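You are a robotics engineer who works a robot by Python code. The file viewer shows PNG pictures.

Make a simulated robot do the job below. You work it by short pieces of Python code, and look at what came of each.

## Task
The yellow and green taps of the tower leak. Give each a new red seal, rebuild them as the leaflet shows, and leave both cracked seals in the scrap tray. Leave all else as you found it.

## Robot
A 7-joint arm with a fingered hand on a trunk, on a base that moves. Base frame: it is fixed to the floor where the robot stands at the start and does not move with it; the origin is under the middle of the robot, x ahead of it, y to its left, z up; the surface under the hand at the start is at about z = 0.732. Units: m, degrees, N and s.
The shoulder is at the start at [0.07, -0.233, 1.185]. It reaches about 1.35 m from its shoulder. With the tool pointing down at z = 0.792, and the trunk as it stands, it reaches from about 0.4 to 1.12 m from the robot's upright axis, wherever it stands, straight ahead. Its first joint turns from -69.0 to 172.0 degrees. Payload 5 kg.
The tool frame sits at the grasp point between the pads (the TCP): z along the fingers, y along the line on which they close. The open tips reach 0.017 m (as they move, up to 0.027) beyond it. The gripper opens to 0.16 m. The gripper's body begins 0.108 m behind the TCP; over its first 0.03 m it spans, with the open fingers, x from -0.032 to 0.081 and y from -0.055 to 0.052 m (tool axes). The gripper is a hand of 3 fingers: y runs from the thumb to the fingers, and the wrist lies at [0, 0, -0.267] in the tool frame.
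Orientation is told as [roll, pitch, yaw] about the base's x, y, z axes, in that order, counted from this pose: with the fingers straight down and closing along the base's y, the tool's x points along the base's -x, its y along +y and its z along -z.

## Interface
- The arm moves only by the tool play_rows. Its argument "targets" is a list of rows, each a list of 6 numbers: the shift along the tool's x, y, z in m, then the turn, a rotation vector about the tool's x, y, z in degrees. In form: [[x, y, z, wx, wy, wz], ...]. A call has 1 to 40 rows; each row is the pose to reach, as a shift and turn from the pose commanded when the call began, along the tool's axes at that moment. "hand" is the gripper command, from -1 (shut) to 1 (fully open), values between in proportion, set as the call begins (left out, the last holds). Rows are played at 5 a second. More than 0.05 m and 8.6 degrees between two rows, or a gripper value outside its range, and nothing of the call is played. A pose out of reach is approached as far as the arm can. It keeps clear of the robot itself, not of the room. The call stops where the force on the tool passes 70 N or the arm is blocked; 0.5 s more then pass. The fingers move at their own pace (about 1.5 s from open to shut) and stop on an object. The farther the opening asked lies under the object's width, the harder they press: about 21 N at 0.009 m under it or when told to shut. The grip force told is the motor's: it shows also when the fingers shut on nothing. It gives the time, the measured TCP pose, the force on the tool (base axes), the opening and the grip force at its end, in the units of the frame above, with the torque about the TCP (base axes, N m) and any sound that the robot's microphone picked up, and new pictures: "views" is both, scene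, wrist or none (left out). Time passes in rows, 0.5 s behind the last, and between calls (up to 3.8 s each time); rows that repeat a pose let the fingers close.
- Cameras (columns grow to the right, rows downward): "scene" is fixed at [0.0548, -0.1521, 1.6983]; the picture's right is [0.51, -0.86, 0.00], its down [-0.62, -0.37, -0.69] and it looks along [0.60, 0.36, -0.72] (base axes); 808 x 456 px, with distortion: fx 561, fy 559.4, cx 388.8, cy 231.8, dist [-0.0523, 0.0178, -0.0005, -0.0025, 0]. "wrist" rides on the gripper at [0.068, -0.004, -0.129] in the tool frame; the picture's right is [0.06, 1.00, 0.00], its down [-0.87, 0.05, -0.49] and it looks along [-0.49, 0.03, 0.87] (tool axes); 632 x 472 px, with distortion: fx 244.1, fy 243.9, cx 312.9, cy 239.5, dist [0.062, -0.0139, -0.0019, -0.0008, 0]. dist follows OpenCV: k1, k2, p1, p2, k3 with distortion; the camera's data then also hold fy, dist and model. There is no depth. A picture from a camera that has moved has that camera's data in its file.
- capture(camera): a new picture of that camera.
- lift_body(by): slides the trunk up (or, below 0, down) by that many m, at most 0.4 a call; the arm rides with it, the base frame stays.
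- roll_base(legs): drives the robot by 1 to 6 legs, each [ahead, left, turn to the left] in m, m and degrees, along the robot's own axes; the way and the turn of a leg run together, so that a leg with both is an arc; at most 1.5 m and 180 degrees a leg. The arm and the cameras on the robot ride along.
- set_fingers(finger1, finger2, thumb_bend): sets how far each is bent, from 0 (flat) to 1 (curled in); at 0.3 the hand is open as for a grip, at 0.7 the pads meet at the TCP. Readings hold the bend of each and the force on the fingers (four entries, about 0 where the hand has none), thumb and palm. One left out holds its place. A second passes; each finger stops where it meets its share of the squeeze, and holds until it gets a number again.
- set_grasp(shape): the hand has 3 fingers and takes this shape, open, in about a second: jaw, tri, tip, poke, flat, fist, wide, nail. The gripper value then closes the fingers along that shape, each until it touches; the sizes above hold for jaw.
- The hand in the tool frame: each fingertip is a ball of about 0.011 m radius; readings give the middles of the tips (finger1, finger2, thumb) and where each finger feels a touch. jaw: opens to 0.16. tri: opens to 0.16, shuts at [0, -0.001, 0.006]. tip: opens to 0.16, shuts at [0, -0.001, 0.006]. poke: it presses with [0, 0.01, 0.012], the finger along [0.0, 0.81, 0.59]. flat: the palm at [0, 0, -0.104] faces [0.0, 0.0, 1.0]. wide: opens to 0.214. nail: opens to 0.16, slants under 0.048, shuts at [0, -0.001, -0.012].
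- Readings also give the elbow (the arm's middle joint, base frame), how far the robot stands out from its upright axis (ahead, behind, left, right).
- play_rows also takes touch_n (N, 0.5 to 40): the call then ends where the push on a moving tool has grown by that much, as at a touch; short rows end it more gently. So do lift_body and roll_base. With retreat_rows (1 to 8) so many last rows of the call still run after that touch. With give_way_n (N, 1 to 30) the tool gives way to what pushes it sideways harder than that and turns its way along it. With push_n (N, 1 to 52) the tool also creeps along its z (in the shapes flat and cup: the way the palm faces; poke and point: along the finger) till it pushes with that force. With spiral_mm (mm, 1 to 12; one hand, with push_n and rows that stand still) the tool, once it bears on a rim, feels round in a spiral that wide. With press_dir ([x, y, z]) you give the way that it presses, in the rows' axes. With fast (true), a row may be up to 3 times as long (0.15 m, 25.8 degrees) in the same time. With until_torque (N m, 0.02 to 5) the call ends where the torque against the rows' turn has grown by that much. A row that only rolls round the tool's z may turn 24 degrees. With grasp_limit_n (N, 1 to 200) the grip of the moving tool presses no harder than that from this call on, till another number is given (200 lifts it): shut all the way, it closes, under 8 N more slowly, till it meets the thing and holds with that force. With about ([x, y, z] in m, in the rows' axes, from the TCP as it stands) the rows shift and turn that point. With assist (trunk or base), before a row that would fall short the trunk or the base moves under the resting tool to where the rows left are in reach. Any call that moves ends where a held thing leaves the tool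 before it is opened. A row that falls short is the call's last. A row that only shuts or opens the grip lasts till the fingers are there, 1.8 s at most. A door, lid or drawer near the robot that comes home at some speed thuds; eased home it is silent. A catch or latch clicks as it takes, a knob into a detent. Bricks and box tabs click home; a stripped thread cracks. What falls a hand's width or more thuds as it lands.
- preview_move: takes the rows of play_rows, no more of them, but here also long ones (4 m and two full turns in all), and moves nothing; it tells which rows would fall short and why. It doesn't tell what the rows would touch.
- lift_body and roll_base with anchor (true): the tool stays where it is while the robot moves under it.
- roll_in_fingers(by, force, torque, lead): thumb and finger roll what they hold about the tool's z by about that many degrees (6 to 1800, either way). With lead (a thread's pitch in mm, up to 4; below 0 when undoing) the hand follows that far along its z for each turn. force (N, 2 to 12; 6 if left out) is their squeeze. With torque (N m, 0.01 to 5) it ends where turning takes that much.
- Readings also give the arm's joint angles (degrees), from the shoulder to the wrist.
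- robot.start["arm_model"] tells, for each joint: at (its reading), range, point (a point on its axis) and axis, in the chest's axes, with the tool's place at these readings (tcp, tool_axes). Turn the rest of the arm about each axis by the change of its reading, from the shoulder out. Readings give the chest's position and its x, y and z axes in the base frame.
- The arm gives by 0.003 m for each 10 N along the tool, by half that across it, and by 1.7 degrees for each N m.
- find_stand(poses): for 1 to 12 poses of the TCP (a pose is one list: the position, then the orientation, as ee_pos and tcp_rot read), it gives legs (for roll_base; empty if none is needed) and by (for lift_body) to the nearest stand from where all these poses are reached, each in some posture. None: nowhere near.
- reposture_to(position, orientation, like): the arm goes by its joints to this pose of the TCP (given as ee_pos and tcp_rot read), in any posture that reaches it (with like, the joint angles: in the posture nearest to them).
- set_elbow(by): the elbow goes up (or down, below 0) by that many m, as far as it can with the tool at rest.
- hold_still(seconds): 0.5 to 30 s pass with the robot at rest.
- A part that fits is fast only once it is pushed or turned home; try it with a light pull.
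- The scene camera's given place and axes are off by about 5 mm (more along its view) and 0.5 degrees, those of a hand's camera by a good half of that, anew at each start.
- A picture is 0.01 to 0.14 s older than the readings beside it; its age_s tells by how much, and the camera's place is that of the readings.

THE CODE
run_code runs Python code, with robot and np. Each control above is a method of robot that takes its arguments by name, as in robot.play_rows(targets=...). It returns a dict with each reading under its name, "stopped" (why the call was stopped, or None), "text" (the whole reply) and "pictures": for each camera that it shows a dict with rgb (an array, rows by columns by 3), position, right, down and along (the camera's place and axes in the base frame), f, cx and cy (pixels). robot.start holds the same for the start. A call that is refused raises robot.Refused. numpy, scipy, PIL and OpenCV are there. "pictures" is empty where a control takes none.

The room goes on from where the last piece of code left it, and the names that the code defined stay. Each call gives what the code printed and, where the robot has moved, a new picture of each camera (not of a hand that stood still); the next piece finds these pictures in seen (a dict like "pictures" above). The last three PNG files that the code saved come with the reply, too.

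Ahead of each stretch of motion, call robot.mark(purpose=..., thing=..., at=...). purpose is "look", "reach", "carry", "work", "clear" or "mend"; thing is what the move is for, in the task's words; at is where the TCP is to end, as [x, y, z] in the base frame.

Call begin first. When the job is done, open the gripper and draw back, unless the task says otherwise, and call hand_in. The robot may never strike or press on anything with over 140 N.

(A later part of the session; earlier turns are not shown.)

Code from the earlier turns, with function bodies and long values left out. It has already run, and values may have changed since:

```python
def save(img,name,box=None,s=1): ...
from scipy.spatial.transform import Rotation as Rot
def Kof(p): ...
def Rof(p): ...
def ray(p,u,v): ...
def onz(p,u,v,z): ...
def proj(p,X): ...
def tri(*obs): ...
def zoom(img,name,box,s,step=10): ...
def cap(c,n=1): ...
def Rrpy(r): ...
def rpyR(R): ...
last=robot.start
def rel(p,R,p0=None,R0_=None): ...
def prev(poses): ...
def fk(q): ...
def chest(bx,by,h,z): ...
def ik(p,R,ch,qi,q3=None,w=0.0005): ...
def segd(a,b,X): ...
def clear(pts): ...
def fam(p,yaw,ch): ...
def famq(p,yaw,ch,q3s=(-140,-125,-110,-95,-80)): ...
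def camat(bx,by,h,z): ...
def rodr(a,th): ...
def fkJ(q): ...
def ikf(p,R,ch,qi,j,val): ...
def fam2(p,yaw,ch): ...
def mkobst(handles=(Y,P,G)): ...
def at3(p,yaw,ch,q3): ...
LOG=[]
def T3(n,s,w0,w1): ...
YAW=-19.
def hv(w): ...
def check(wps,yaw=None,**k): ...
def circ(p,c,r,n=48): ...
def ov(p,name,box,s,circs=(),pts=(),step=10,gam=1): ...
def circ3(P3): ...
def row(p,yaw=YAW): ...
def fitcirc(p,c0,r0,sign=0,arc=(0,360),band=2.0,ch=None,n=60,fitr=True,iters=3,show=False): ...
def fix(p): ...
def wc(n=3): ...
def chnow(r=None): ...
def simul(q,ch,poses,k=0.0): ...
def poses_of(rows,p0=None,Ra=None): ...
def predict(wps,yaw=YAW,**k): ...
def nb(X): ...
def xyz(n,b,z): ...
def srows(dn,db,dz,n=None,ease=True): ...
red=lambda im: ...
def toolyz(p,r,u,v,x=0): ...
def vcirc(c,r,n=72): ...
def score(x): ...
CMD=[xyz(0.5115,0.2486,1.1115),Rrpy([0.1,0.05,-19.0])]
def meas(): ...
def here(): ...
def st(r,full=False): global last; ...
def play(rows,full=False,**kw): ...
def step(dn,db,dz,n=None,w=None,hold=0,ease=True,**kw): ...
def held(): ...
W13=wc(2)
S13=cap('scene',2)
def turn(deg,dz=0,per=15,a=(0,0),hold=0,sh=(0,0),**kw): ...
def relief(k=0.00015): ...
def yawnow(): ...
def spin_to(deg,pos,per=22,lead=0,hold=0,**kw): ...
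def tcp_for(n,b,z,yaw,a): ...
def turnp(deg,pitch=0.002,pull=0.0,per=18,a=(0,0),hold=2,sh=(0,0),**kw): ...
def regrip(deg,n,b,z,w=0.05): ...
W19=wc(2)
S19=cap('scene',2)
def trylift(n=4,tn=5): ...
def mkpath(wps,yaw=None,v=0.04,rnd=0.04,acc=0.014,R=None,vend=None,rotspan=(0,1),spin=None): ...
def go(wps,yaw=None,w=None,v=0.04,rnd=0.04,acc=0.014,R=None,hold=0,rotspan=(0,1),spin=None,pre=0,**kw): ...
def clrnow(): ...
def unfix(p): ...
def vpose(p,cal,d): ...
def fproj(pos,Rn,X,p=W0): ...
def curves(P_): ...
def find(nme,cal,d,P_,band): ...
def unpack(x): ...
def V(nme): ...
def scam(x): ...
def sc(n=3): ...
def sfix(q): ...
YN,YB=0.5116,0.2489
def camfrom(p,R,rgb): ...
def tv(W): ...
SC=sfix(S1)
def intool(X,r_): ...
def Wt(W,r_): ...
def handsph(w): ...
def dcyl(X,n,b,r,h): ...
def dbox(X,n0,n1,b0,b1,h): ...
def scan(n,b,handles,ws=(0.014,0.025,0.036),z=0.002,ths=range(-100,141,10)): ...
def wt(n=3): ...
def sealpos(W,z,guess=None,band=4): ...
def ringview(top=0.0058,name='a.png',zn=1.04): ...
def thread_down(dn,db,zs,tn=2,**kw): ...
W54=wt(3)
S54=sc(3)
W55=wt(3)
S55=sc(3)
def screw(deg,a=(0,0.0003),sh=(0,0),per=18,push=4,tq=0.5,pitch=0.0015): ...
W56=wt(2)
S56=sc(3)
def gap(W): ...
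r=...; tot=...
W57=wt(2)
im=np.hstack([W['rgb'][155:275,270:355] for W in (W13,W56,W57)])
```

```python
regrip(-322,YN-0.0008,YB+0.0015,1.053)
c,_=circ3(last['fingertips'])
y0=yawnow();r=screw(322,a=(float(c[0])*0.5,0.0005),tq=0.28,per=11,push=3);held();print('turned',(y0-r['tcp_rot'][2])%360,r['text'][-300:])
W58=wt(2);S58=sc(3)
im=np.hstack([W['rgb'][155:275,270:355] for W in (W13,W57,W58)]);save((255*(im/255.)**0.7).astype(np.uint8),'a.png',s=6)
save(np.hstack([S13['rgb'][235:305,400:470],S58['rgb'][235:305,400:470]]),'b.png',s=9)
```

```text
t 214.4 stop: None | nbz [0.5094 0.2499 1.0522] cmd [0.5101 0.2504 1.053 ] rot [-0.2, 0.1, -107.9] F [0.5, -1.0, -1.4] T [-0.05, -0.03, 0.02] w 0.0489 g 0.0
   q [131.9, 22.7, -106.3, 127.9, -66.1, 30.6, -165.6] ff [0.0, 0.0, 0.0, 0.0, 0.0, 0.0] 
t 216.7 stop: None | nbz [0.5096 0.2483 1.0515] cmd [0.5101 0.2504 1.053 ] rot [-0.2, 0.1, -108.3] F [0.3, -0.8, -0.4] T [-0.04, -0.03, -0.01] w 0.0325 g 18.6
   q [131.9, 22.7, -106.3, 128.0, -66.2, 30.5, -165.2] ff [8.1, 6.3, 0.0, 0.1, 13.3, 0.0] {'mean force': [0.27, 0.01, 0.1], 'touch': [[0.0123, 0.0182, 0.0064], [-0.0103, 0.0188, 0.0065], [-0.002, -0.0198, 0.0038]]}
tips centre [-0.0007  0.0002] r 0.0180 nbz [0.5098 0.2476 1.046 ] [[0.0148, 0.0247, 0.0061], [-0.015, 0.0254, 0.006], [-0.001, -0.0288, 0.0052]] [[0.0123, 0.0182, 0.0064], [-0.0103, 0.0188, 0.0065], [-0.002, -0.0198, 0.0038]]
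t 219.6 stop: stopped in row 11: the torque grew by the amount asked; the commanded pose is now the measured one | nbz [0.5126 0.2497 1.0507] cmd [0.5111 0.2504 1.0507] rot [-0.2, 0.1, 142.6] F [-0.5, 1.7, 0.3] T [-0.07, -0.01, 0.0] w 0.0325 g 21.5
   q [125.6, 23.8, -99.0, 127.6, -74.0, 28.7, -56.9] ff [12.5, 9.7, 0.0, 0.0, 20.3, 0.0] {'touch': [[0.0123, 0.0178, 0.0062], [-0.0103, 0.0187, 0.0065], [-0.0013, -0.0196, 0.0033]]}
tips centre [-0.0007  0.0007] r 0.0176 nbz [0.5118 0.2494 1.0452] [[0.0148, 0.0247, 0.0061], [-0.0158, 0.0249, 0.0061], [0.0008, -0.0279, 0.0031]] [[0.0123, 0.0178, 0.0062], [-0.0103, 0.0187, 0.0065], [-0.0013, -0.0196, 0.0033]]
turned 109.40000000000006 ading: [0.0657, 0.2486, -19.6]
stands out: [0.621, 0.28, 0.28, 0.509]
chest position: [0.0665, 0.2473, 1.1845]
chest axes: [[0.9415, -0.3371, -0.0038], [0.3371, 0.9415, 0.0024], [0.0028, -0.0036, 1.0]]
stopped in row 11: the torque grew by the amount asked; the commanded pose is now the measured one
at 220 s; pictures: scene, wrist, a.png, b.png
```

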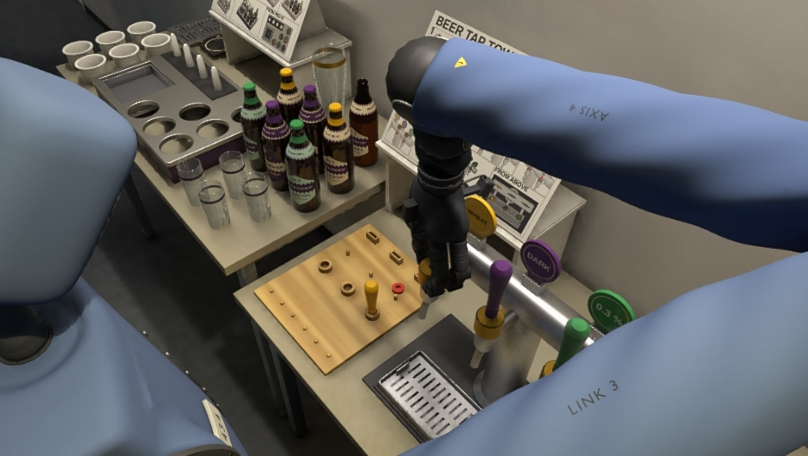

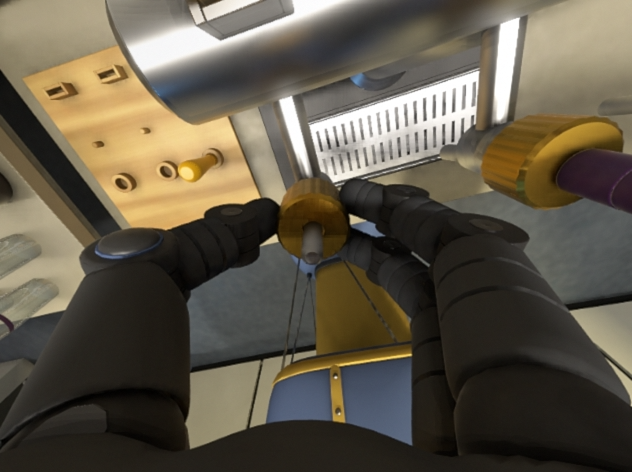

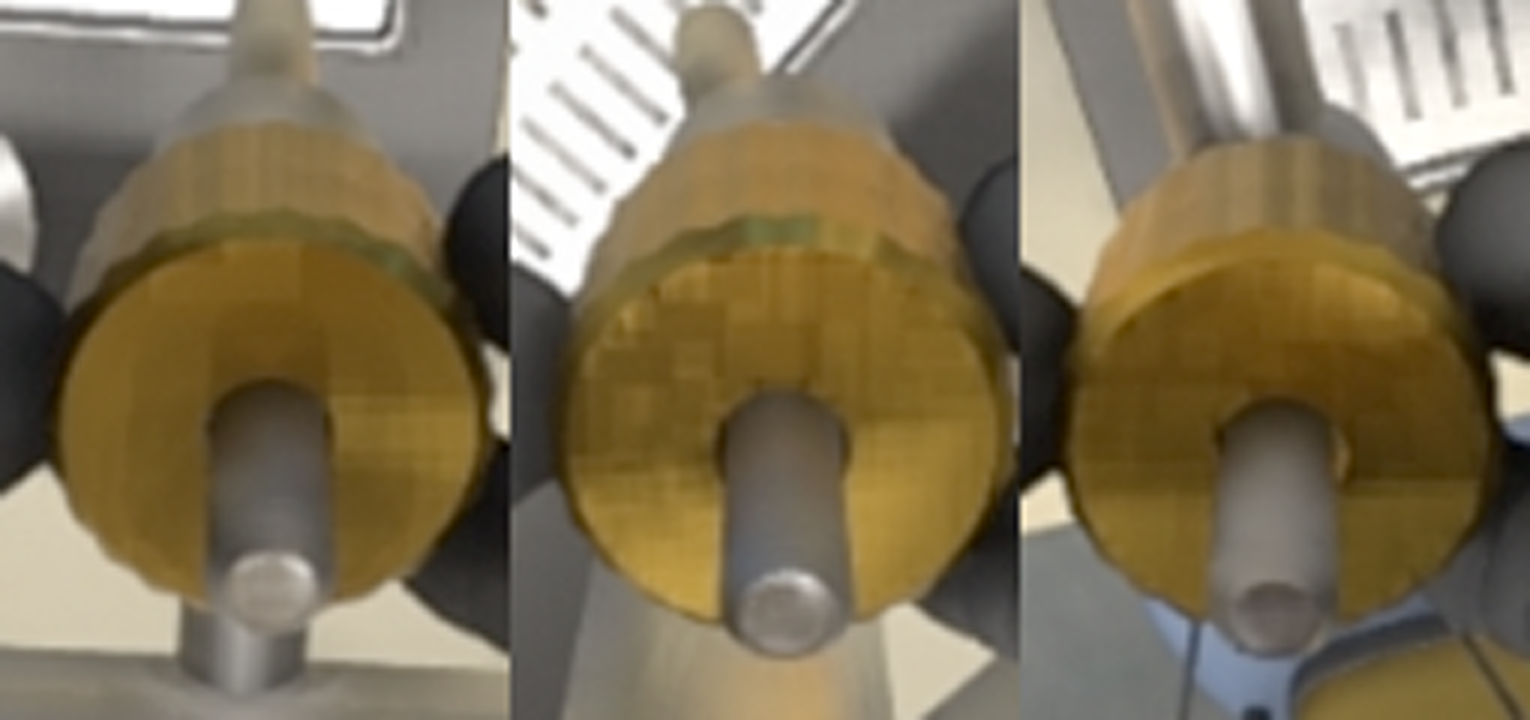

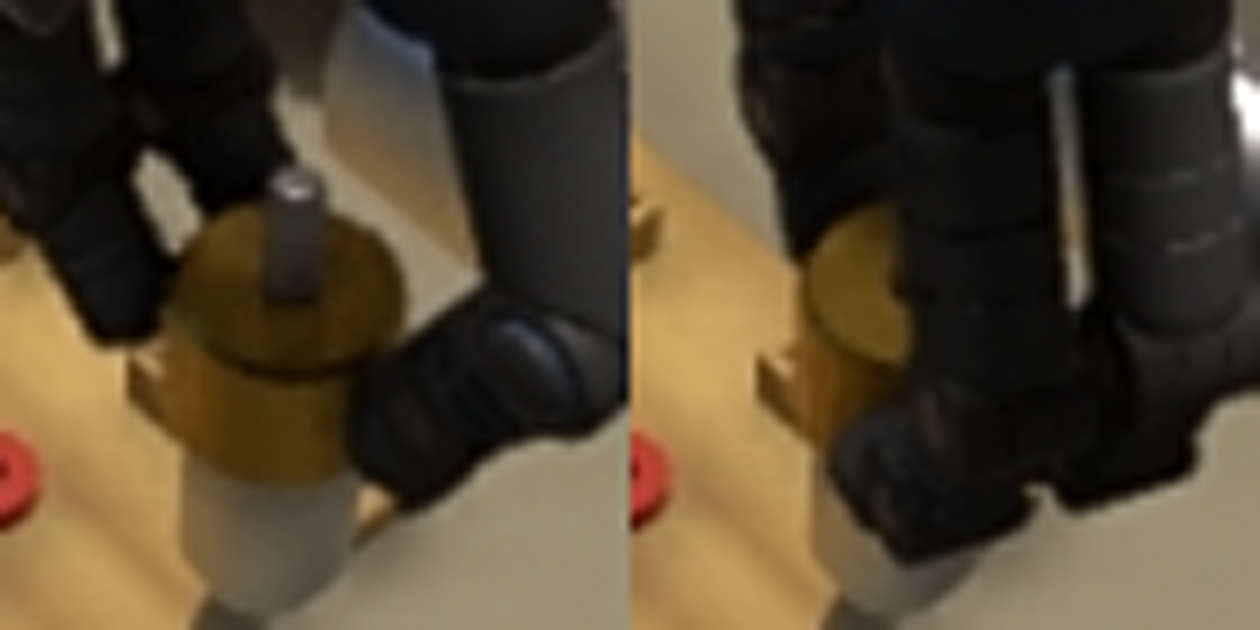

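```python
CMD[0],CMD[1]=meas()
for k in range(3):
    y0=last['tcp_rot'][2]
    r=play([[0,0,0,0,0,a] for a in (4,8,12,12)],until_torque=0.5 if k==0 else 0.25);print('turned',y0-r['tcp_rot'][2],'Tz',r['torque'][2],last['touch'])
    if r['stopped'] or abs(r['torque'][2])>0.42: break
W59=wt(2)
im=np.hstack([W['rgb'][155:275,270:355] for W in (W58,W59)]);save((255*(im/255.)**0.7).astype(np.uint8),'a.png',s=8)
```

```text
t 220.9 stop: None | nbz [0.5127 0.2498 1.0506] cmd [0.5126 0.2497 1.0507] rot [-0.1, 0.2, 131.0] F [2.8, -1.2, -0.6] T [-0.05, 0.0, 0.37] w 0.0326 g 20.9
   q [128.1, 23.3, -101.9, 127.7, -71.0, 29.4, -45.0] ff [13.9, 7.9, 0.1, 0.0, 18.5, 0.1] {'touch': [[0.0126, 0.0173, 0.0065], [-0.0113, 0.0184, 0.0066], [-0.0007, -0.0196, 0.0043]]}
turned 11.599999999999994 Tz 0.37 [[0.0126, 0.0173, 0.0065], [-0.0113, 0.0184, 0.0066], [-0.0007, -0.0196, 0.0043]]
t 221.9 stop: None | nbz [0.513  0.2496 1.0507] cmd [0.5126 0.2497 1.0507] rot [-0.1, 0.1, 119.4] F [2.6, -1.8, -0.1] T [-0.05, 0.01, 0.5] w 0.0322 g 21.2
   q [130.5, 22.8, -104.7, 127.8, -68.0, 29.9, -33.1] ff [14.4, 8.1, 0.1, 0.1, 19.0, 0.0] {'touch': [[0.0119, 0.017, 0.006], [-0.0107, 0.017, 0.0064], [0.0, -0.0184, 0.0044]]}
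turned 11.599999999999994 Tz 0.5 [[0.0119, 0.017, 0.006], [-0.0107, 0.017, 0.0064], [0.0, -0.0184, 0.0044]]
at 222 s; pictures: scene, wrist, a.png
```

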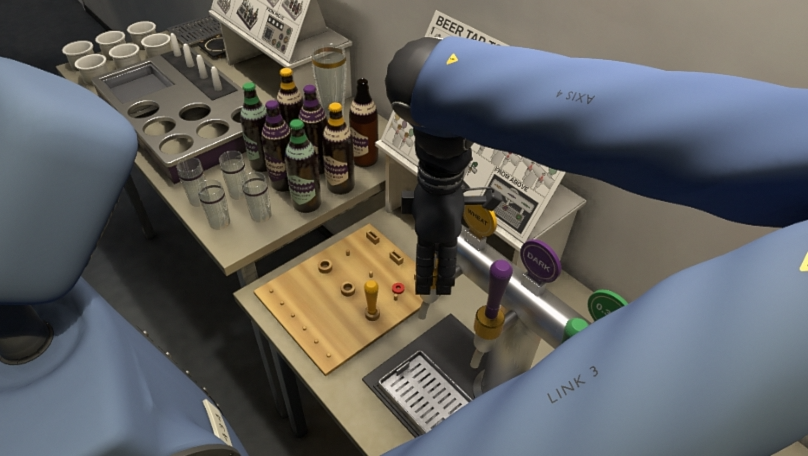

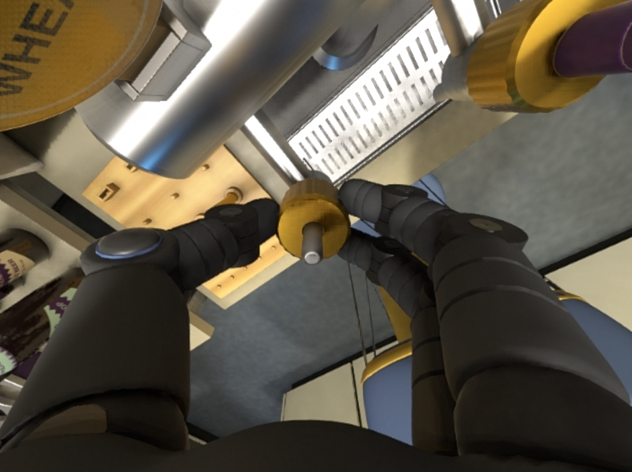

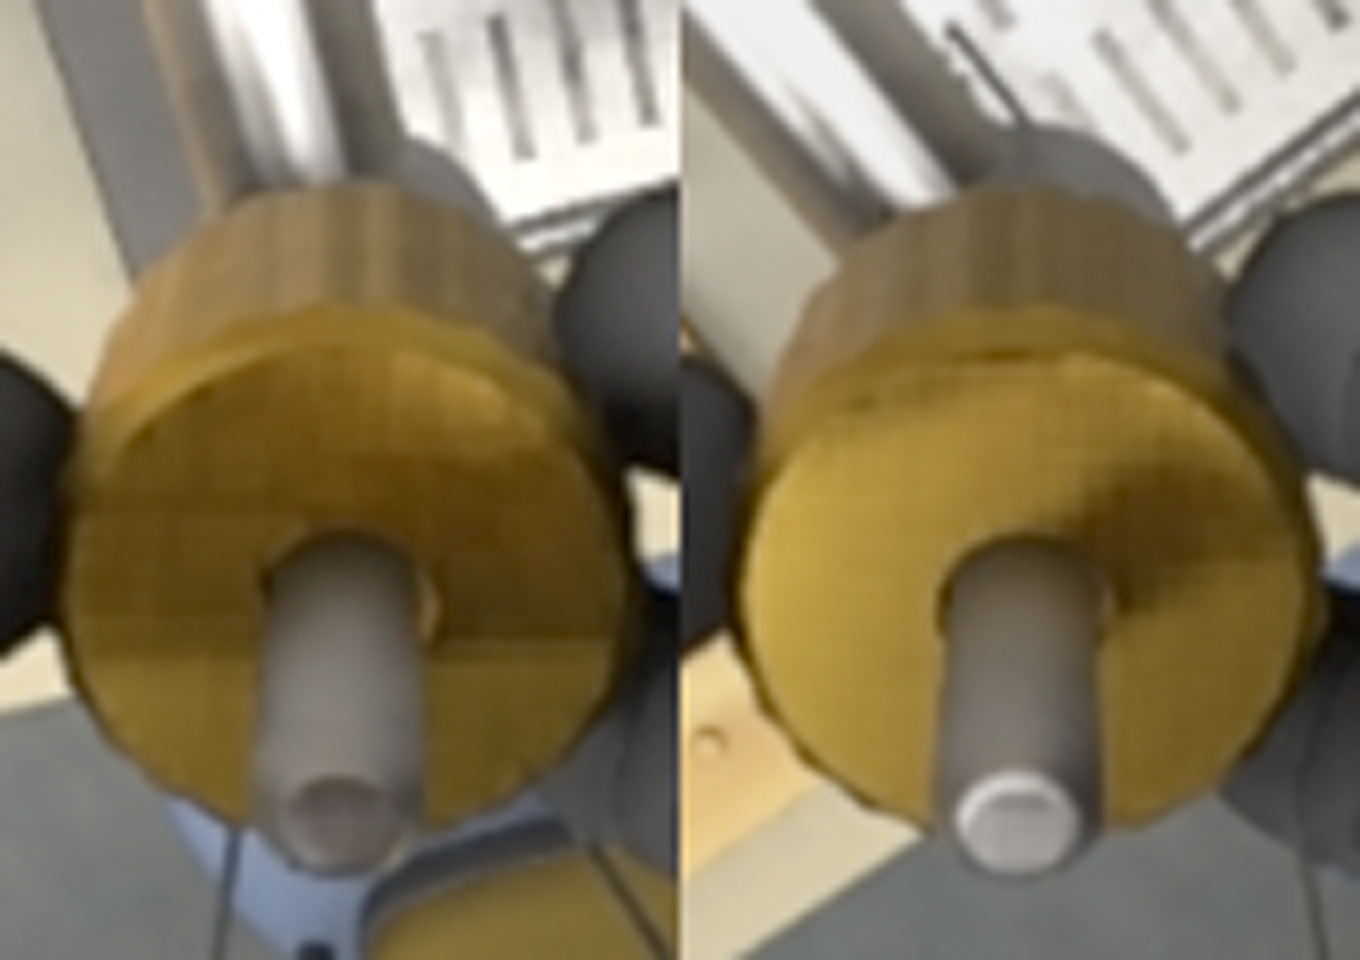

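```python
y0=last['tcp_rot'][2]
r=play([[0,0,0,0,0,a] for a in (3,6,9,12,12)],until_torque=0.25);print('turned',y0-r['tcp_rot'][2],'Tz',r['torque'][2],last['touch'])
W60=wt(2)
im=np.hstack([W['rgb'][155:275,270:355] for W in (W59,W60)]);save((255*(im/255.)**0.7).astype(np.uint8),'a.png',s=8)
```

```text
t 223.0 stop: None | nbz [0.5129 0.2494 1.0506] cmd [0.5126 0.2497 1.0507] rot [0.0, 0.4, 107.3] F [4.1, -5.0, 0.0] T [-0.04, 0.0, 0.6] w 0.0321 g 20.9
   q [130.3, 22.7, -104.4, 127.8, -68.5, 29.9, -21.0] ff [16.5, 7.7, 0.1, 0.0, 20.6, 0.0] {'touch': [[0.0113, 0.017, 0.006], [-0.0106, 0.0167, 0.006], [-0.0001, -0.0202, 0.0041]]}
turned 12.100000000000009 Tz 0.6 [[0.0113, 0.017, 0.006], [-0.0106, 0.0167, 0.006], [-0.0001, -0.0202, 0.0041]]
at 223 s; pictures: scene, wrist, a.png
```

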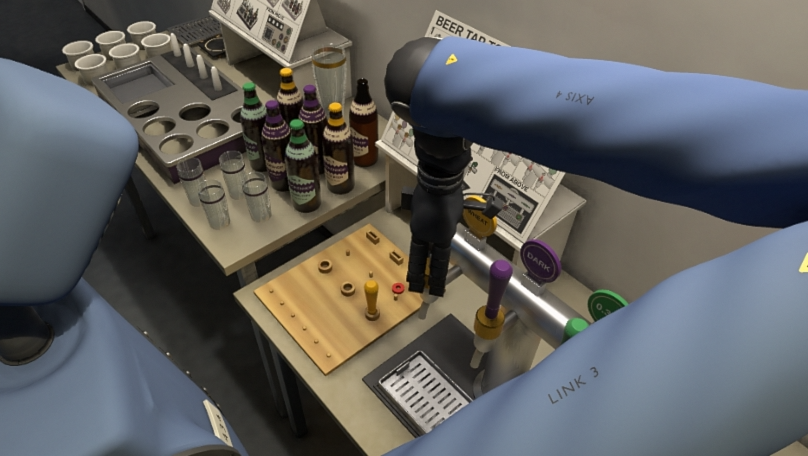

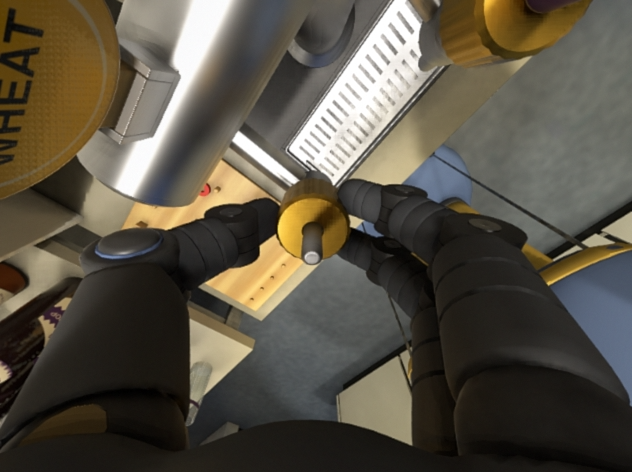

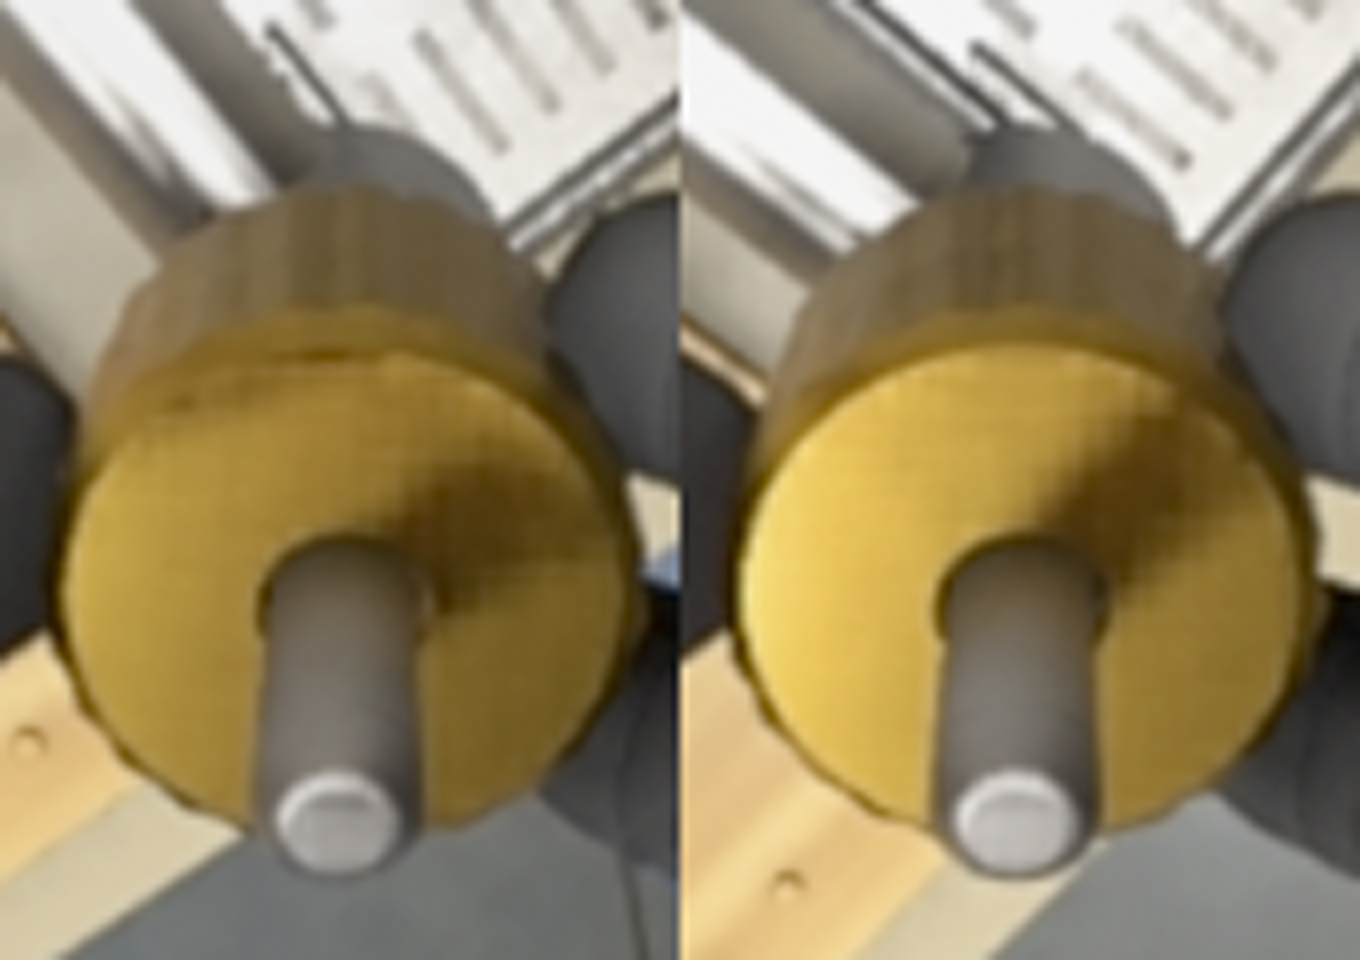

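```python
for nme,uv,z in (('y',(436.5,214.3),1.171),('p',(501.8,265.2),1.171),('g',(578.8,324),1.171),('yb',(431.3,266.8),1.062),('pb',(489.8,315.5),1.062),('gb',(558.5,373.2),1.062)): print(nme,nb(onz(SC,*uv,z)))
GN,GB=0.5116,0.0089
robot.mark(purpose='clear',thing='brass bonnet of the yellow tap',at=list(xyz(0.512,0.249,1.21)))
r=play([[0]*6]*2,hand=hv(0.05))
robot.mark(purpose='reach',thing='green tap handle',at=list(xyz(GN,GB-0.003,1.147)))
wp=[xyz(0.512,0.2495,1.225),xyz(GN-0.0005,GB-0.003,1.225),xyz(GN-0.0005,GB-0.003,1.195)]
rows=mkpath(wp,YAW,v=0.035,rnd=0.04,rotspan=(0.2,0.97));print(len(rows),robot.preview_move(targets=rows)['text'])
print([nb(p_).round(3).tolist() for p_,_ in poses_of(rows)])
```

```text
y [0.5137 0.2505 1.171 ]
p [0.5126 0.1289 1.171 ]
g [0.5131 0.009  1.171 ]
yb [0.5114 0.249  1.062 ]
pb [0.5121 0.1292 1.062 ]
gb [0.5122 0.0073 1.062 ]
t 225.2 stop: None | nbz [0.5128 0.2494 1.0505] cmd [0.5126 0.2497 1.0507] rot [0.1, 0.2, 108.1] F [0.1, -0.7, 1.0] T [0.0, -0.02, -0.01] w 0.0503 g 0.1
   q [130.2, 22.8, -104.4, 127.8, -68.5, 29.9, -21.8] ff [0.1, 0.0, 0.0, 0.0, 0.0, 0.0] {'mean force': [0.22, 0.06, 0.32]}
23 every row is in reach
fingertips at the last pose, as now bent (base frame): [[0.482, -0.119, 1.188], [0.51, -0.129, 1.189], [0.473, -0.192, 1.19]]
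[[0.513, 0.25, 1.056], [0.513, 0.25, 1.07], [0.512, 0.25, 1.091], [0.512, 0.25, 1.111], [0.512, 0.25, 1.131], [0.512, 0.25, 1.152], [0.512, 0.25, 1.172], [0.512, 0.249, 1.192], [0.512, 0.242, 1.211], [0.512, 0.226, 1.223], [0.512, 0.206, 1.225], [0.512, 0.186, 1.225], [0.512, 0.165, 1.225], [0.512, 0.145, 1.225], [0.511, 0.124, 1.225], [0.511, 0.104, 1.225], [0.511, 0.084, 1.225], [0.511, 0.063, 1.225], [0.511, 0.043, 1.225], [0.511, 0.023, 1.225], [0.511, 0.007, 1.214], [0.511, 0.006, 1.201], [0.511, 0.006, 1.195]]
at 225 s; pictures: scene, wrist
```

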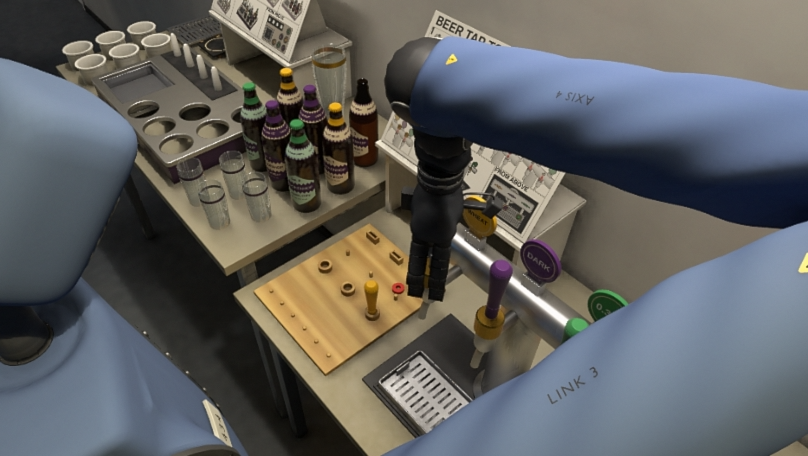

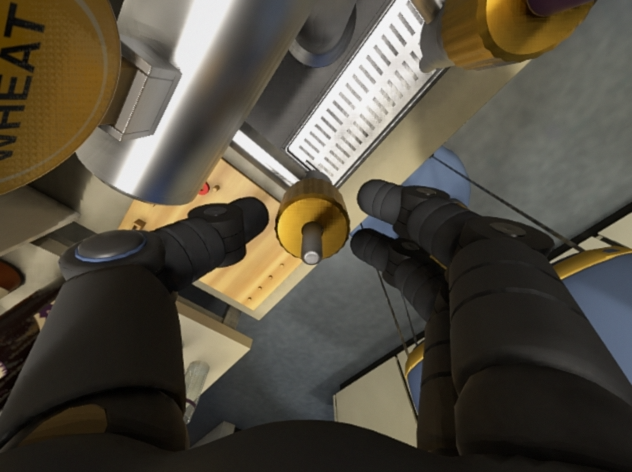

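```python
print(np.round(np.array(rows),4))
print(here())
```

```text
[[ -0.      -0.      -0.0057  -0.       0.       0.    ]
 [ -0.      -0.      -0.0195  -0.       0.       0.    ]
 [ -0.0001  -0.      -0.0399  -0.       0.       0.    ]
 [ -0.0001  -0.      -0.0603  -0.       0.       0.    ]
 [ -0.0001  -0.      -0.0806  -0.       0.       0.    ]
 [ -0.0002  -0.      -0.101   -0.0041   0.0126   6.0506]
 [ -0.0002  -0.      -0.1214  -0.0093   0.0289  13.8478]
 [  0.0001   0.0002  -0.1417  -0.0145   0.0452  21.645 ]
 [  0.0055   0.0041  -0.1607  -0.0197   0.0615  29.4421]
 [  0.0189   0.0136  -0.1721  -0.0249   0.0778  37.2393]
 [  0.0352   0.0253  -0.1744  -0.0301   0.0941  45.0365]
 [  0.0518   0.0371  -0.1745  -0.0354   0.1104  52.8336]
 [  0.0684   0.0489  -0.1745  -0.0406   0.1267  60.6308]
 [  0.085    0.0608  -0.1746  -0.0458   0.143   68.428 ]
 [  0.1016   0.0726  -0.1746  -0.051    0.1593  76.2252]
 [  0.1182   0.0844  -0.1747  -0.0562   0.1756  84.0223]
 [  0.1347   0.0962  -0.1748  -0.0615   0.1918  91.8195]
 [  0.1513   0.108   -0.1748  -0.0667   0.2081  99.6167]
 [  0.1679   0.1199  -0.1749  -0.0719   0.2244 107.4139]
 [  0.1845   0.1317  -0.1749  -0.0771   0.2407 115.211 ]
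 [  0.1973   0.1408  -0.1644  -0.0823   0.257  123.0082]
 [  0.1981   0.1415  -0.1507  -0.0841   0.2624 125.6   ]
 [  0.1981   0.1415  -0.145   -0.0841   0.2624 125.6   ]]
(array([0.5656, 0.0725, 1.0507]), array([[ 0.2857, -0.9583,  0.0035],
       [-0.9583, -0.2857,  0.0017],
       [-0.0006, -0.0038, -1.    ]]))
at 225 s; pictures: none, as the robot has not moved
```

```python
r=play(rows+[rows[-1]],hand=hv(0.06),views='both')
print(clrnow() if 'clrnow' in globals() else '')
```

```text
t 230.4 stop: None | nbz [0.5092 0.0051 1.1943] cmd [0.5111 0.0059 1.195 ] rot [-0.1, 0.0, -19.1] F [0.5, -0.4, 0.4] T [0.03, -0.02, 0.04] w 0.0597 g 0.1
   q [157.0, 42.6, -124.6, 126.6, -76.2, 45.5, 73.9] ff [0.1, 0.1, 0.0, 0.1, 0.0, 0.0] 
0.2976455154479084
at 230 s; pictures: scene, wrist
```

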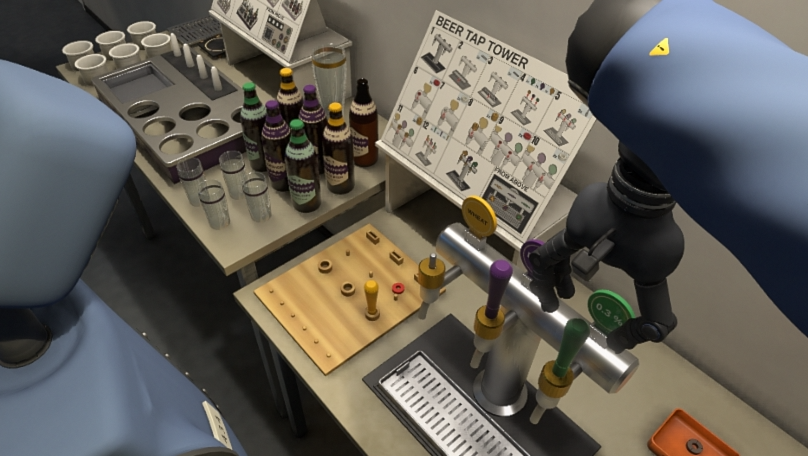

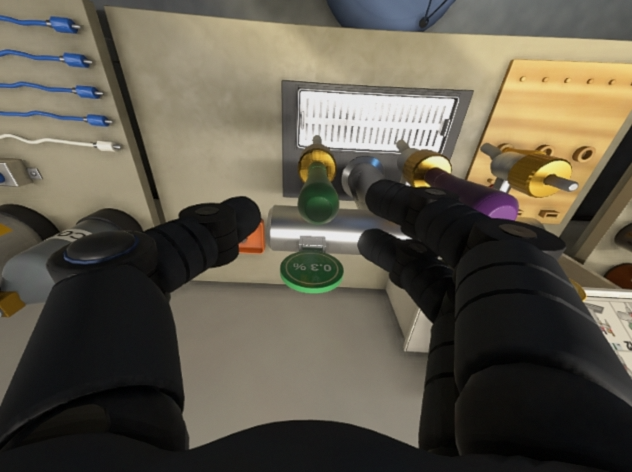

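```python
W=wt(3)
green=lambda im:im[...,1]-im[...,0]
ov(W,'a.png',(280,130,360,240),9,[(xyz(GN,GB,1.156),0.015),(xyz(GN,GB,1.062),0.02)],[xyz(GN,GB,1.171)],gam=0.6)
print(last['fingertips'])
import inspect
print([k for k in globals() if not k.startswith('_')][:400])
```

```text
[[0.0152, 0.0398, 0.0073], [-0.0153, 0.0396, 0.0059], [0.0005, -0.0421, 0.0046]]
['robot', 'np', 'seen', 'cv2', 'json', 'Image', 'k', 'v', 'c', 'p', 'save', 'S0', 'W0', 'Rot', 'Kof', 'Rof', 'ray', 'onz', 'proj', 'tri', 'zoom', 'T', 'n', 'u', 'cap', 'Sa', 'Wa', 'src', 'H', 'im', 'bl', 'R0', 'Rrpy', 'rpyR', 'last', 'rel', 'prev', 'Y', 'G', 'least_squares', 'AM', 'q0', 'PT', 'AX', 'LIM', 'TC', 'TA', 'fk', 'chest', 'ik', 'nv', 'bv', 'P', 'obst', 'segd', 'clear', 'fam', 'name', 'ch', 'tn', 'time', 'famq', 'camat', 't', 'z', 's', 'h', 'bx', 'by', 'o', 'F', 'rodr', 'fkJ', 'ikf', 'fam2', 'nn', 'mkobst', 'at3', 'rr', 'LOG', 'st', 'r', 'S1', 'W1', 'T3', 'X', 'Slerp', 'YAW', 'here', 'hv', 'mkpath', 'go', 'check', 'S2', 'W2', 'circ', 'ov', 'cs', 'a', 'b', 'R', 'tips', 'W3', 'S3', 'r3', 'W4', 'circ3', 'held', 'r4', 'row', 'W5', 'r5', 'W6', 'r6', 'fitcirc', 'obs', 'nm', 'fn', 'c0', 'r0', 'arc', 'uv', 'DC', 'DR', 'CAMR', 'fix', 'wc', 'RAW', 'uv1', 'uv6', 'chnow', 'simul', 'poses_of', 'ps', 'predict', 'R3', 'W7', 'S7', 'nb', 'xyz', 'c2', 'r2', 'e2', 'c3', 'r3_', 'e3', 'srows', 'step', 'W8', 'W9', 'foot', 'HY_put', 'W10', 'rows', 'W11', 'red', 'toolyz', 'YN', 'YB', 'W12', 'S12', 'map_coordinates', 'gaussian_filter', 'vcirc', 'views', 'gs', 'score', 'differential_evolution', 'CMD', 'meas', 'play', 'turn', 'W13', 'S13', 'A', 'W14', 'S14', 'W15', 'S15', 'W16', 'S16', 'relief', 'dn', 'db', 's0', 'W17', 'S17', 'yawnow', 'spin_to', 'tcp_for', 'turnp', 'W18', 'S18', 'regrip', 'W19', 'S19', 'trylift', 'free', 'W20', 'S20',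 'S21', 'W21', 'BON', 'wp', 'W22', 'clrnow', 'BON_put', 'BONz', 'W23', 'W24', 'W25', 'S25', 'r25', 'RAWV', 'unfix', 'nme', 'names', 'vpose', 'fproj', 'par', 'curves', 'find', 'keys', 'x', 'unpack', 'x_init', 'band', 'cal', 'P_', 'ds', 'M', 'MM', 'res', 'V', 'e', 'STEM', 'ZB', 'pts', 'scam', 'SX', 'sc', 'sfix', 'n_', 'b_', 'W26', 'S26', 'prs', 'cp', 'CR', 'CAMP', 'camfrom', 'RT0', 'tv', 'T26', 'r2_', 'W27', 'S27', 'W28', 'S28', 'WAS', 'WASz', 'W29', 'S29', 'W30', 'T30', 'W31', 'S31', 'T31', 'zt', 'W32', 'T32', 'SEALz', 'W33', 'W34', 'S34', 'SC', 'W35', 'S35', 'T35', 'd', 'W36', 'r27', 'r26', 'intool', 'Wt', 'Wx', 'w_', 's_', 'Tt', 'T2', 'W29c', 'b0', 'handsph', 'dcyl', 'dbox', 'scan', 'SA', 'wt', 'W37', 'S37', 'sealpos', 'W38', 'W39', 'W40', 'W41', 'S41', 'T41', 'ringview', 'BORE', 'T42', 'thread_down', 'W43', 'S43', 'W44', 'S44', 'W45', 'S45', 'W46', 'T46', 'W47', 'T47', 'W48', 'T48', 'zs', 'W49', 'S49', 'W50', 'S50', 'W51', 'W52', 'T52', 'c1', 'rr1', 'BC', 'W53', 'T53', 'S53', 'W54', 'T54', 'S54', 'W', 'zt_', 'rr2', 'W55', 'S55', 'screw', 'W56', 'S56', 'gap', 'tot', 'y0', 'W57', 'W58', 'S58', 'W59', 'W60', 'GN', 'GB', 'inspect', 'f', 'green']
at 230 s; pictures: a.png
```

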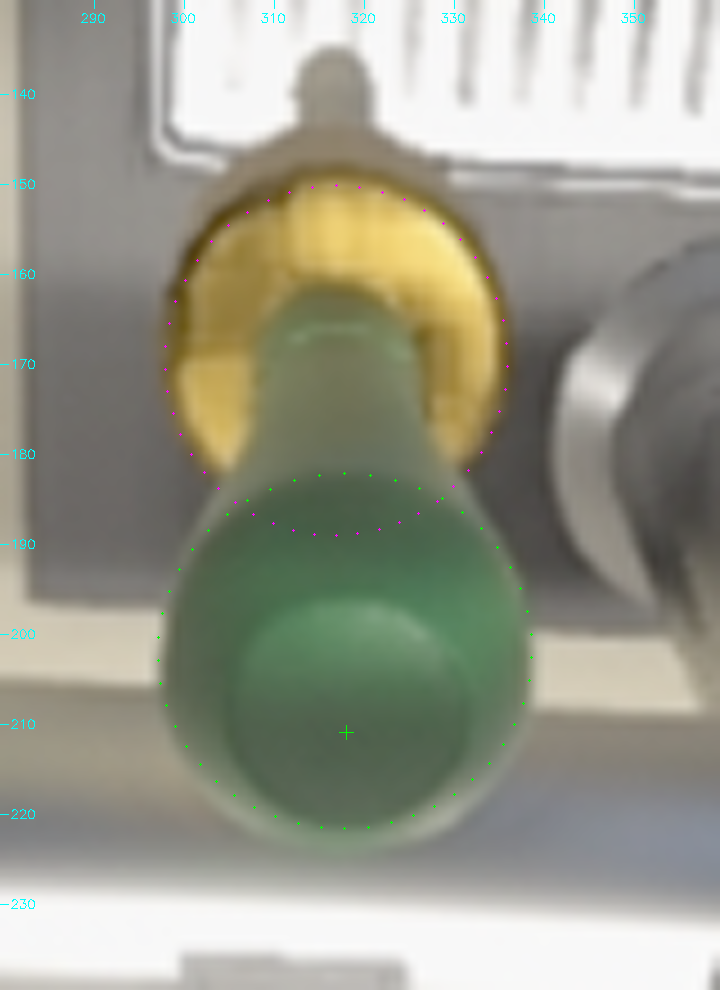

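```python
for i,r_ in enumerate(LOG):
    print(i,r_['time'],nb(np.array(r_['ee_pos'])),r_['tcp_rot'],r_['gripper_width'],r_['finger_force'],r_['contact_force'],r_['stopped'],np.round(r_['joint angles']).astype(int).tolist())
```

```text
.248  1.0577] [0.2, 0.1, 92.1] 0.0303 20.7 [2.1, -4.6, -7.0] None [138, 20, -114, 128, -58, 32, -5]
33 73.4 [0.5121 0.2498 1.0603] [0.0, 0.0, -105.8] 0.0303 20.7 [-1.2, -0.4, -1.4] None [146, 17, -123, 128, -47, 34, -165]
34 76.6 [0.5113 0.2473 1.1285] [-0.1, 0.1, -105.9] 0.0303 20.8 [0.9, 0.4, -1.7] None [151, 19, -121, 125, -49, 42, -168]
35 82.1 [0.4575 0.4209 0.767 ] [-0.1, -0.1, -18.6] 0.0303 21.0 [0.0, -0.1, -0.9] None [106, -2, -112, 121, -63, 2, 119]
36 84.0 [0.456  0.4202 0.7539] [-0.1, -0.1, -18.6] 0.0307 21.2 [0.5, -0.8, -1.2] stopped in row 7: the force on the tool changed by as much as was asked; the commanded pose now lies on the row's line, as far along as the tool got [105, -2, -113, 120, -62, 1, 119]
37 87.1 [0.4532 0.4186 0.9008] [-0.1, -0.2, -18.6] 0.0554 0.1 [-0.8, -0.7, 0.4] None [116, 2, -103, 124, -66, 15, 121]
38 88.0 [0.4538 0.4183 0.9005] [-0.1, -0.1, -18.6] 0.1591 0.1 [-0.2, 0.2, -0.2] None [116, 2, -103, 124, -66, 15, 121]
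39 91.3 [0.5122 0.2466 1.1036] [0.0, 0.1, -19.1] 0.0394 0.1 [-0.5, -0.3, -0.1] None [136, 23, -106, 126, -67, 36, 103]
40 92.7 [0.5123 0.2468 1.0493] [0.0, 0.1, -19.1] 0.0355 0.1 [0.3, 0.0, -0.9] None [132, 22, -107, 128, -66, 30, 105]
41 94.7 [0.5118 0.2474 1.0504] [0.0, 0.1, -19.1] 0.0102 7.9 [0.4, 0.2, 1.4] None [132, 22, -107, 128, -66, 30, 105]
42 96.9 [0.5118 0.2477 1.1024] [0.0, 0.0, -19.1] 0.0097 8.0 [1.1, -0.5, 0.3] None [136, 23, -105, 126, -68, 36, 103]
43 100.5 [0.456  0.5454 0.7438] [-0.1, 0.1, -19.1] 0.0096 7.4 [0.6, -0.2, -0.2] None [110, -16, -117, 107, -54, 9, 122]
44 102.1 [0.4551 0.5453 0.7357] [-0.1, 0.1, -19.1] 0.0095 7.8 [-1.0, -0.6, 0.8] stopped in row 6: the force on the tool changed by as much as was asked; the commanded pose now lies on the row's line, as far along as the tool got [109, -17, -117, 107, -54, 8, 121]
45 103.7 [0.455  0.5452 0.7355] [0.0, 0.1, -19.1] 0.036 0.0 [0.8, 0.3, 0.0] None [109, -17, -117, 107, -54, 8, 121]
46 107.9 [0.5142 0.2497 1.0744] [-0.1, 0.0, -19.1] 0.0363 0.1 [-0.1, -0.6, -0.6] None [133, 23, -106, 127, -67, 33, 104]
47 109.0 [0.5125 0.2485 1.0427] [0.0, 0.0, -19.0] 0.0363 0.1 [0.1, 0.8, -0.3] None [131, 22, -107, 128, -66, 29, 106]
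48 110.1 [0.5113 0.2494 1.0416] [0.0, 0.0, -19.0] 0.0162 0.0 [1.4, 0.4, 1.0] None [131, 22, -107, 128, -66, 29, 106]
49 112.5 [0.513  0.2485 1.0983] [0.0, -0.1, -19.0] 0.0139 7.4 [0.2, 0.9, -0.6] None [135, 23, -105, 126, -68, 35, 104]
50 117.5 [ 0.7649 -0.1905  0.838 ] [-0.1, 0.2, -19.1] 0.0138 8.2 [-0.8, 0.7, -0.3] None [116, 48, -130, 96, -69, 15, 44]
51 119.2 [ 0.7925 -0.1805  0.7435] [-0.1, 0.1, -19.0] 0.0129 8.1 [0.4, -1.1, 1.1] None [106, 46, -127, 90, -65, 11, 42]
52 120.8 [ 0.7927 -0.1808  0.7432] [-0.1, 0.1, -19.0] 0.0254 0.0 [0.2, 0.0, -0.9] None [106, 46, -127, 90, -65, 11, 42]
53 128.2 [0.6114 0.5582 0.7837] [0.2, 0.0, 69.1] 0.0334 0.0 [-0.1, 0.6, -0.4] None [111, -14, -119, 92, -55, 19, 18]
54 129.5 [0.6122 0.556  0.7345] [0.3, 0.1, 69.1] 0.0334 0.0 [0.2, 0.1, -0.3] None [105, -14, -119, 90, -57, 15, 15]
55 131.3 [0.6126 0.556  0.7349] [0.2, 0.0, 69.1] 0.0138 8.5 [-0.2, 0.0, 1.1] None [105, -14, -119, 90, -57, 15, 15]
56 132.5 [0.6123 0.5561 0.77  ] [0.2, 0.0, 69.1] 0.0137 7.5 [0.1, 0.3, 0.1] None [108, -13, -117, 91, -59, 17, 15]
57 138.0 [0.512  0.2506 1.0985] [-0.2, 0.1, -18.7] 0.0136 8.2 [-0.3, 0.6, -0.6] None [134, 23, -103, 126, -70, 35, 103]
58 138.7 [0.5127 0.2505 1.0926] [-0.2, 0.1, -18.7] 0.0136 8.0 [0.2, 0.1, 0.1] None [133, 23, -103, 126, -70, 35, 103]
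59 141.6 [0.5123 0.2472 1.0543] [-0.3, 0.1, -18.7] 0.0135 8.0 [0.2, 1.2, -1.2] stopped in row 12: the force on the tool changed by as much as was asked; the commanded pose now lies on the row's line, as far along as the tool got [130, 23, -105, 128, -68, 30, 105]
60 143.5 [0.5109 0.2482 1.0432] [-0.2, 0.0, -18.6] 0.0138 8.3 [0.1, -0.9, 1.1] stopped in row 7: the force on the tool changed by as much as was asked; the commanded pose now lies on the row's line, as far along as the tool got [130, 23, -105, 128, -68, 29, 105]
61 145.0 [0.511 0.248 1.043] [-0.2, 0.0, -18.6] 0.0347 0.0 [-0.4, -0.7, 0.1] None [130, 23, -105, 128, -68, 29, 105]
62 149.4 [0.4552 0.5452 0.7616] [-0.2, 0.1, -18.8] 0.0347 0.1 [-1.3, 0.6, -0.8] None [109, -15, -114, 108, -58, 9, 121]
63 150.7 [0.4566 0.5442 0.7358] [-0.2, 0.2, -18.8] 0.0347 0.0 [0.4, 0.4, -0.5] None [107, -16, -116, 107, -56, 8, 120]
64 152.5 [0.4566 0.5442 0.7358] [-0.2, 0.1, -18.8] 0.0106 8.5 [-0.5, -1.4, -0.3] None [107, -16, -116, 107, -56, 8, 120]
65 157.3 [0.5111 0.2493 1.096 ] [-0.3, 0.1, -18.8] 0.0103 7.7 [0.6, 0.1, 0.1] None [136, 23, -106, 126, -67, 36, 104]
66 160.7 [0.5122 0.2486 1.052 ] [-0.3, 0.1, -18.8] 0.0103 8.4 [0.3, -0.3, 1.8] stopped in row 14: the force on the tool changed by as much as was asked; the commanded pose now lies on the row's line, as far along as the tool got [133, 22, -108, 128, -65, 31, 105]
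67 162.2 [0.5121 0.2486 1.0517] [-0.2, 0.2, -18.7] 0.0359 0.0 [-0.4, 0.0, -0.1] None [133, 22, -108, 128, -65, 31, 105]
68 165.3 [0.4561 0.422  0.8798] [-0.2, 0.2, -18.7] 0.0359 0.0 [0.3, -0.1, 0.3] None [119, 0, -109, 123, -58, 15, 122]
69 166.2 [0.4562 0.4221 0.88  ] [-0.3, 0.1, -18.6] 0.1591 0.1 [0.5, 0.9, 0.3] None [119, 0, -109, 123, -58, 15, 122]
70 169.1 [0.4558 0.4208 0.7518] [0.1, 0.0, -19.3] 0.0571 0.1 [0.5, -0.9, 0.5] None [110, -4, -118, 120, -56, 3, 121]
71 171.4 [0.4556 0.4209 0.7516] [0.1, 0.0, -19.3] 0.0332 17.7 [-0.1, -0.7, -0.6] None [110, -4, -118, 120, -56, 3, 121]
72 176.5 [0.5119 0.2481 1.1158] [0.1, 0.0, -110.2] 0.0322 20.7 [0.5, 0.7, -1.1] None [151, 18, -122, 126, -48, 40, -163]
73 180.1 [0.509  0.248  1.0611] [0.2, 0.0, -110.2] 0.0322 21.0 [0.0, -0.8, 1.2] stopped in row 16: the force on the tool changed by as much as was asked; the commanded pose now lies on the row's line, as far along as the tool got [146, 17, -122, 129, -47, 34, -161]
74 182.1 [0.5116 0.2495 1.0565] [0.1, 0.1, -110.2] 0.0321 21.5 [-0.8, 1.6, 0.0] stopped in row 8: the force on the tool changed by as much as was asked; the commanded pose now lies on the row's line, as far along as the tool got [146, 17, -122, 128, -47, 34, -161]
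75 187.1 [0.5117 0.2496 1.0543] [0.4, 0.0, -70.2] 0.0317 21.5 [-4.1, 4.1, 1.6] None [125, 24, -98, 128, -75, 29, 156]
76 192.4 [0.5107 0.2479 1.0523] [-0.1, 0.2, -108.0] 0.0504 0.0 [0.4, -0.6, -1.1] None [140, 20, -116, 128, -56, 32, -164]
77 193.9 [0.5105 0.245  1.0527] [0.0, 0.2, -107.9] 0.0314 14.7 [0.0, -0.5, 0.2] None [140, 20, -116, 128, -56, 32, -164]
78 199.0 [0.5106 0.2465 1.0503] [0.2, -0.2, -70.4] 0.0312 20.3 [1.6, -0.4, 2.2] None [121, 24, -94, 128, -80, 28, 156]
79 203.9 [0.51   0.2469 1.0506] [-0.1, 0.1, -108.2] 0.0501 0.1 [-0.6, 0.3, -0.1] None [135, 22, -111, 128, -62, 31, -165]
80 205.4 [0.5109 0.2468 1.0497] [-0.1, 0.1, -108.2] 0.033 14.6 [-0.5, -1.1, 0.6] None [135, 22, -111, 128, -62, 31, -165]
81 210.4 [0.5113 0.2452 1.0468] [0.2, -0.2, -70.0] 0.0334 20.6 [3.2, -5.1, 5.6] None [118, 24, -90, 128, -83, 26, 155]
82 214.4 [0.5094 0.2499 1.0522] [-0.2, 0.1, -107.9] 0.0489 0.0 [0.5, -1.0, -1.4] None [132, 23, -106, 128, -66, 31, -166]
83 216.7 [0.5096 0.2483 1.0515] [-0.2, 0.1, -108.3] 0.0325 18.6 [0.3, -0.8, -0.4] None [132, 23, -106, 128, -66, 30, -165]
84 219.6 [0.5126 0.2497 1.0507] [-0.2, 0.1, 142.6] 0.0325 21.5 [-0.5, 1.7, 0.3] stopped in row 11: the torque grew by the amount asked; the commanded pose is now the measured one [126, 24, -99, 128, -74, 29, -57]
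85 220.9 [0.5127 0.2498 1.0506] [-0.1, 0.2, 131.0] 0.0326 20.9 [2.8, -1.2, -0.6] None [128, 23, -102, 128, -71, 29, -45]
86 221.9 [0.513  0.2496 1.0507] [-0.1, 0.1, 119.4] 0.0322 21.2 [2.6, -1.8, -0.1] None [130, 23, -105, 128, -68, 30, -33]
87 223.0 [0.5129 0.2494 1.0506] [0.0, 0.4, 107.3] 0.0321 20.9 [4.1, -5.0, 0.0] None [130, 23, -104, 128, -68, 30, -21]
88 225.2 [0.5128 0.2494 1.0505] [0.1, 0.2, 108.1] 0.0503 0.1 [0.1, -0.7, 1.0] None [130, 23, -104, 128, -68, 30, -22]
89 230.4 [0.5092 0.0051 1.1943] [-0.1, 0.0, -19.1] 0.0597 0.1 [0.5, -0.4, 0.4] None [157, 43, -125, 127, -76, 46, 74]
at 230 s; pictures: none, as the robot has not moved
```

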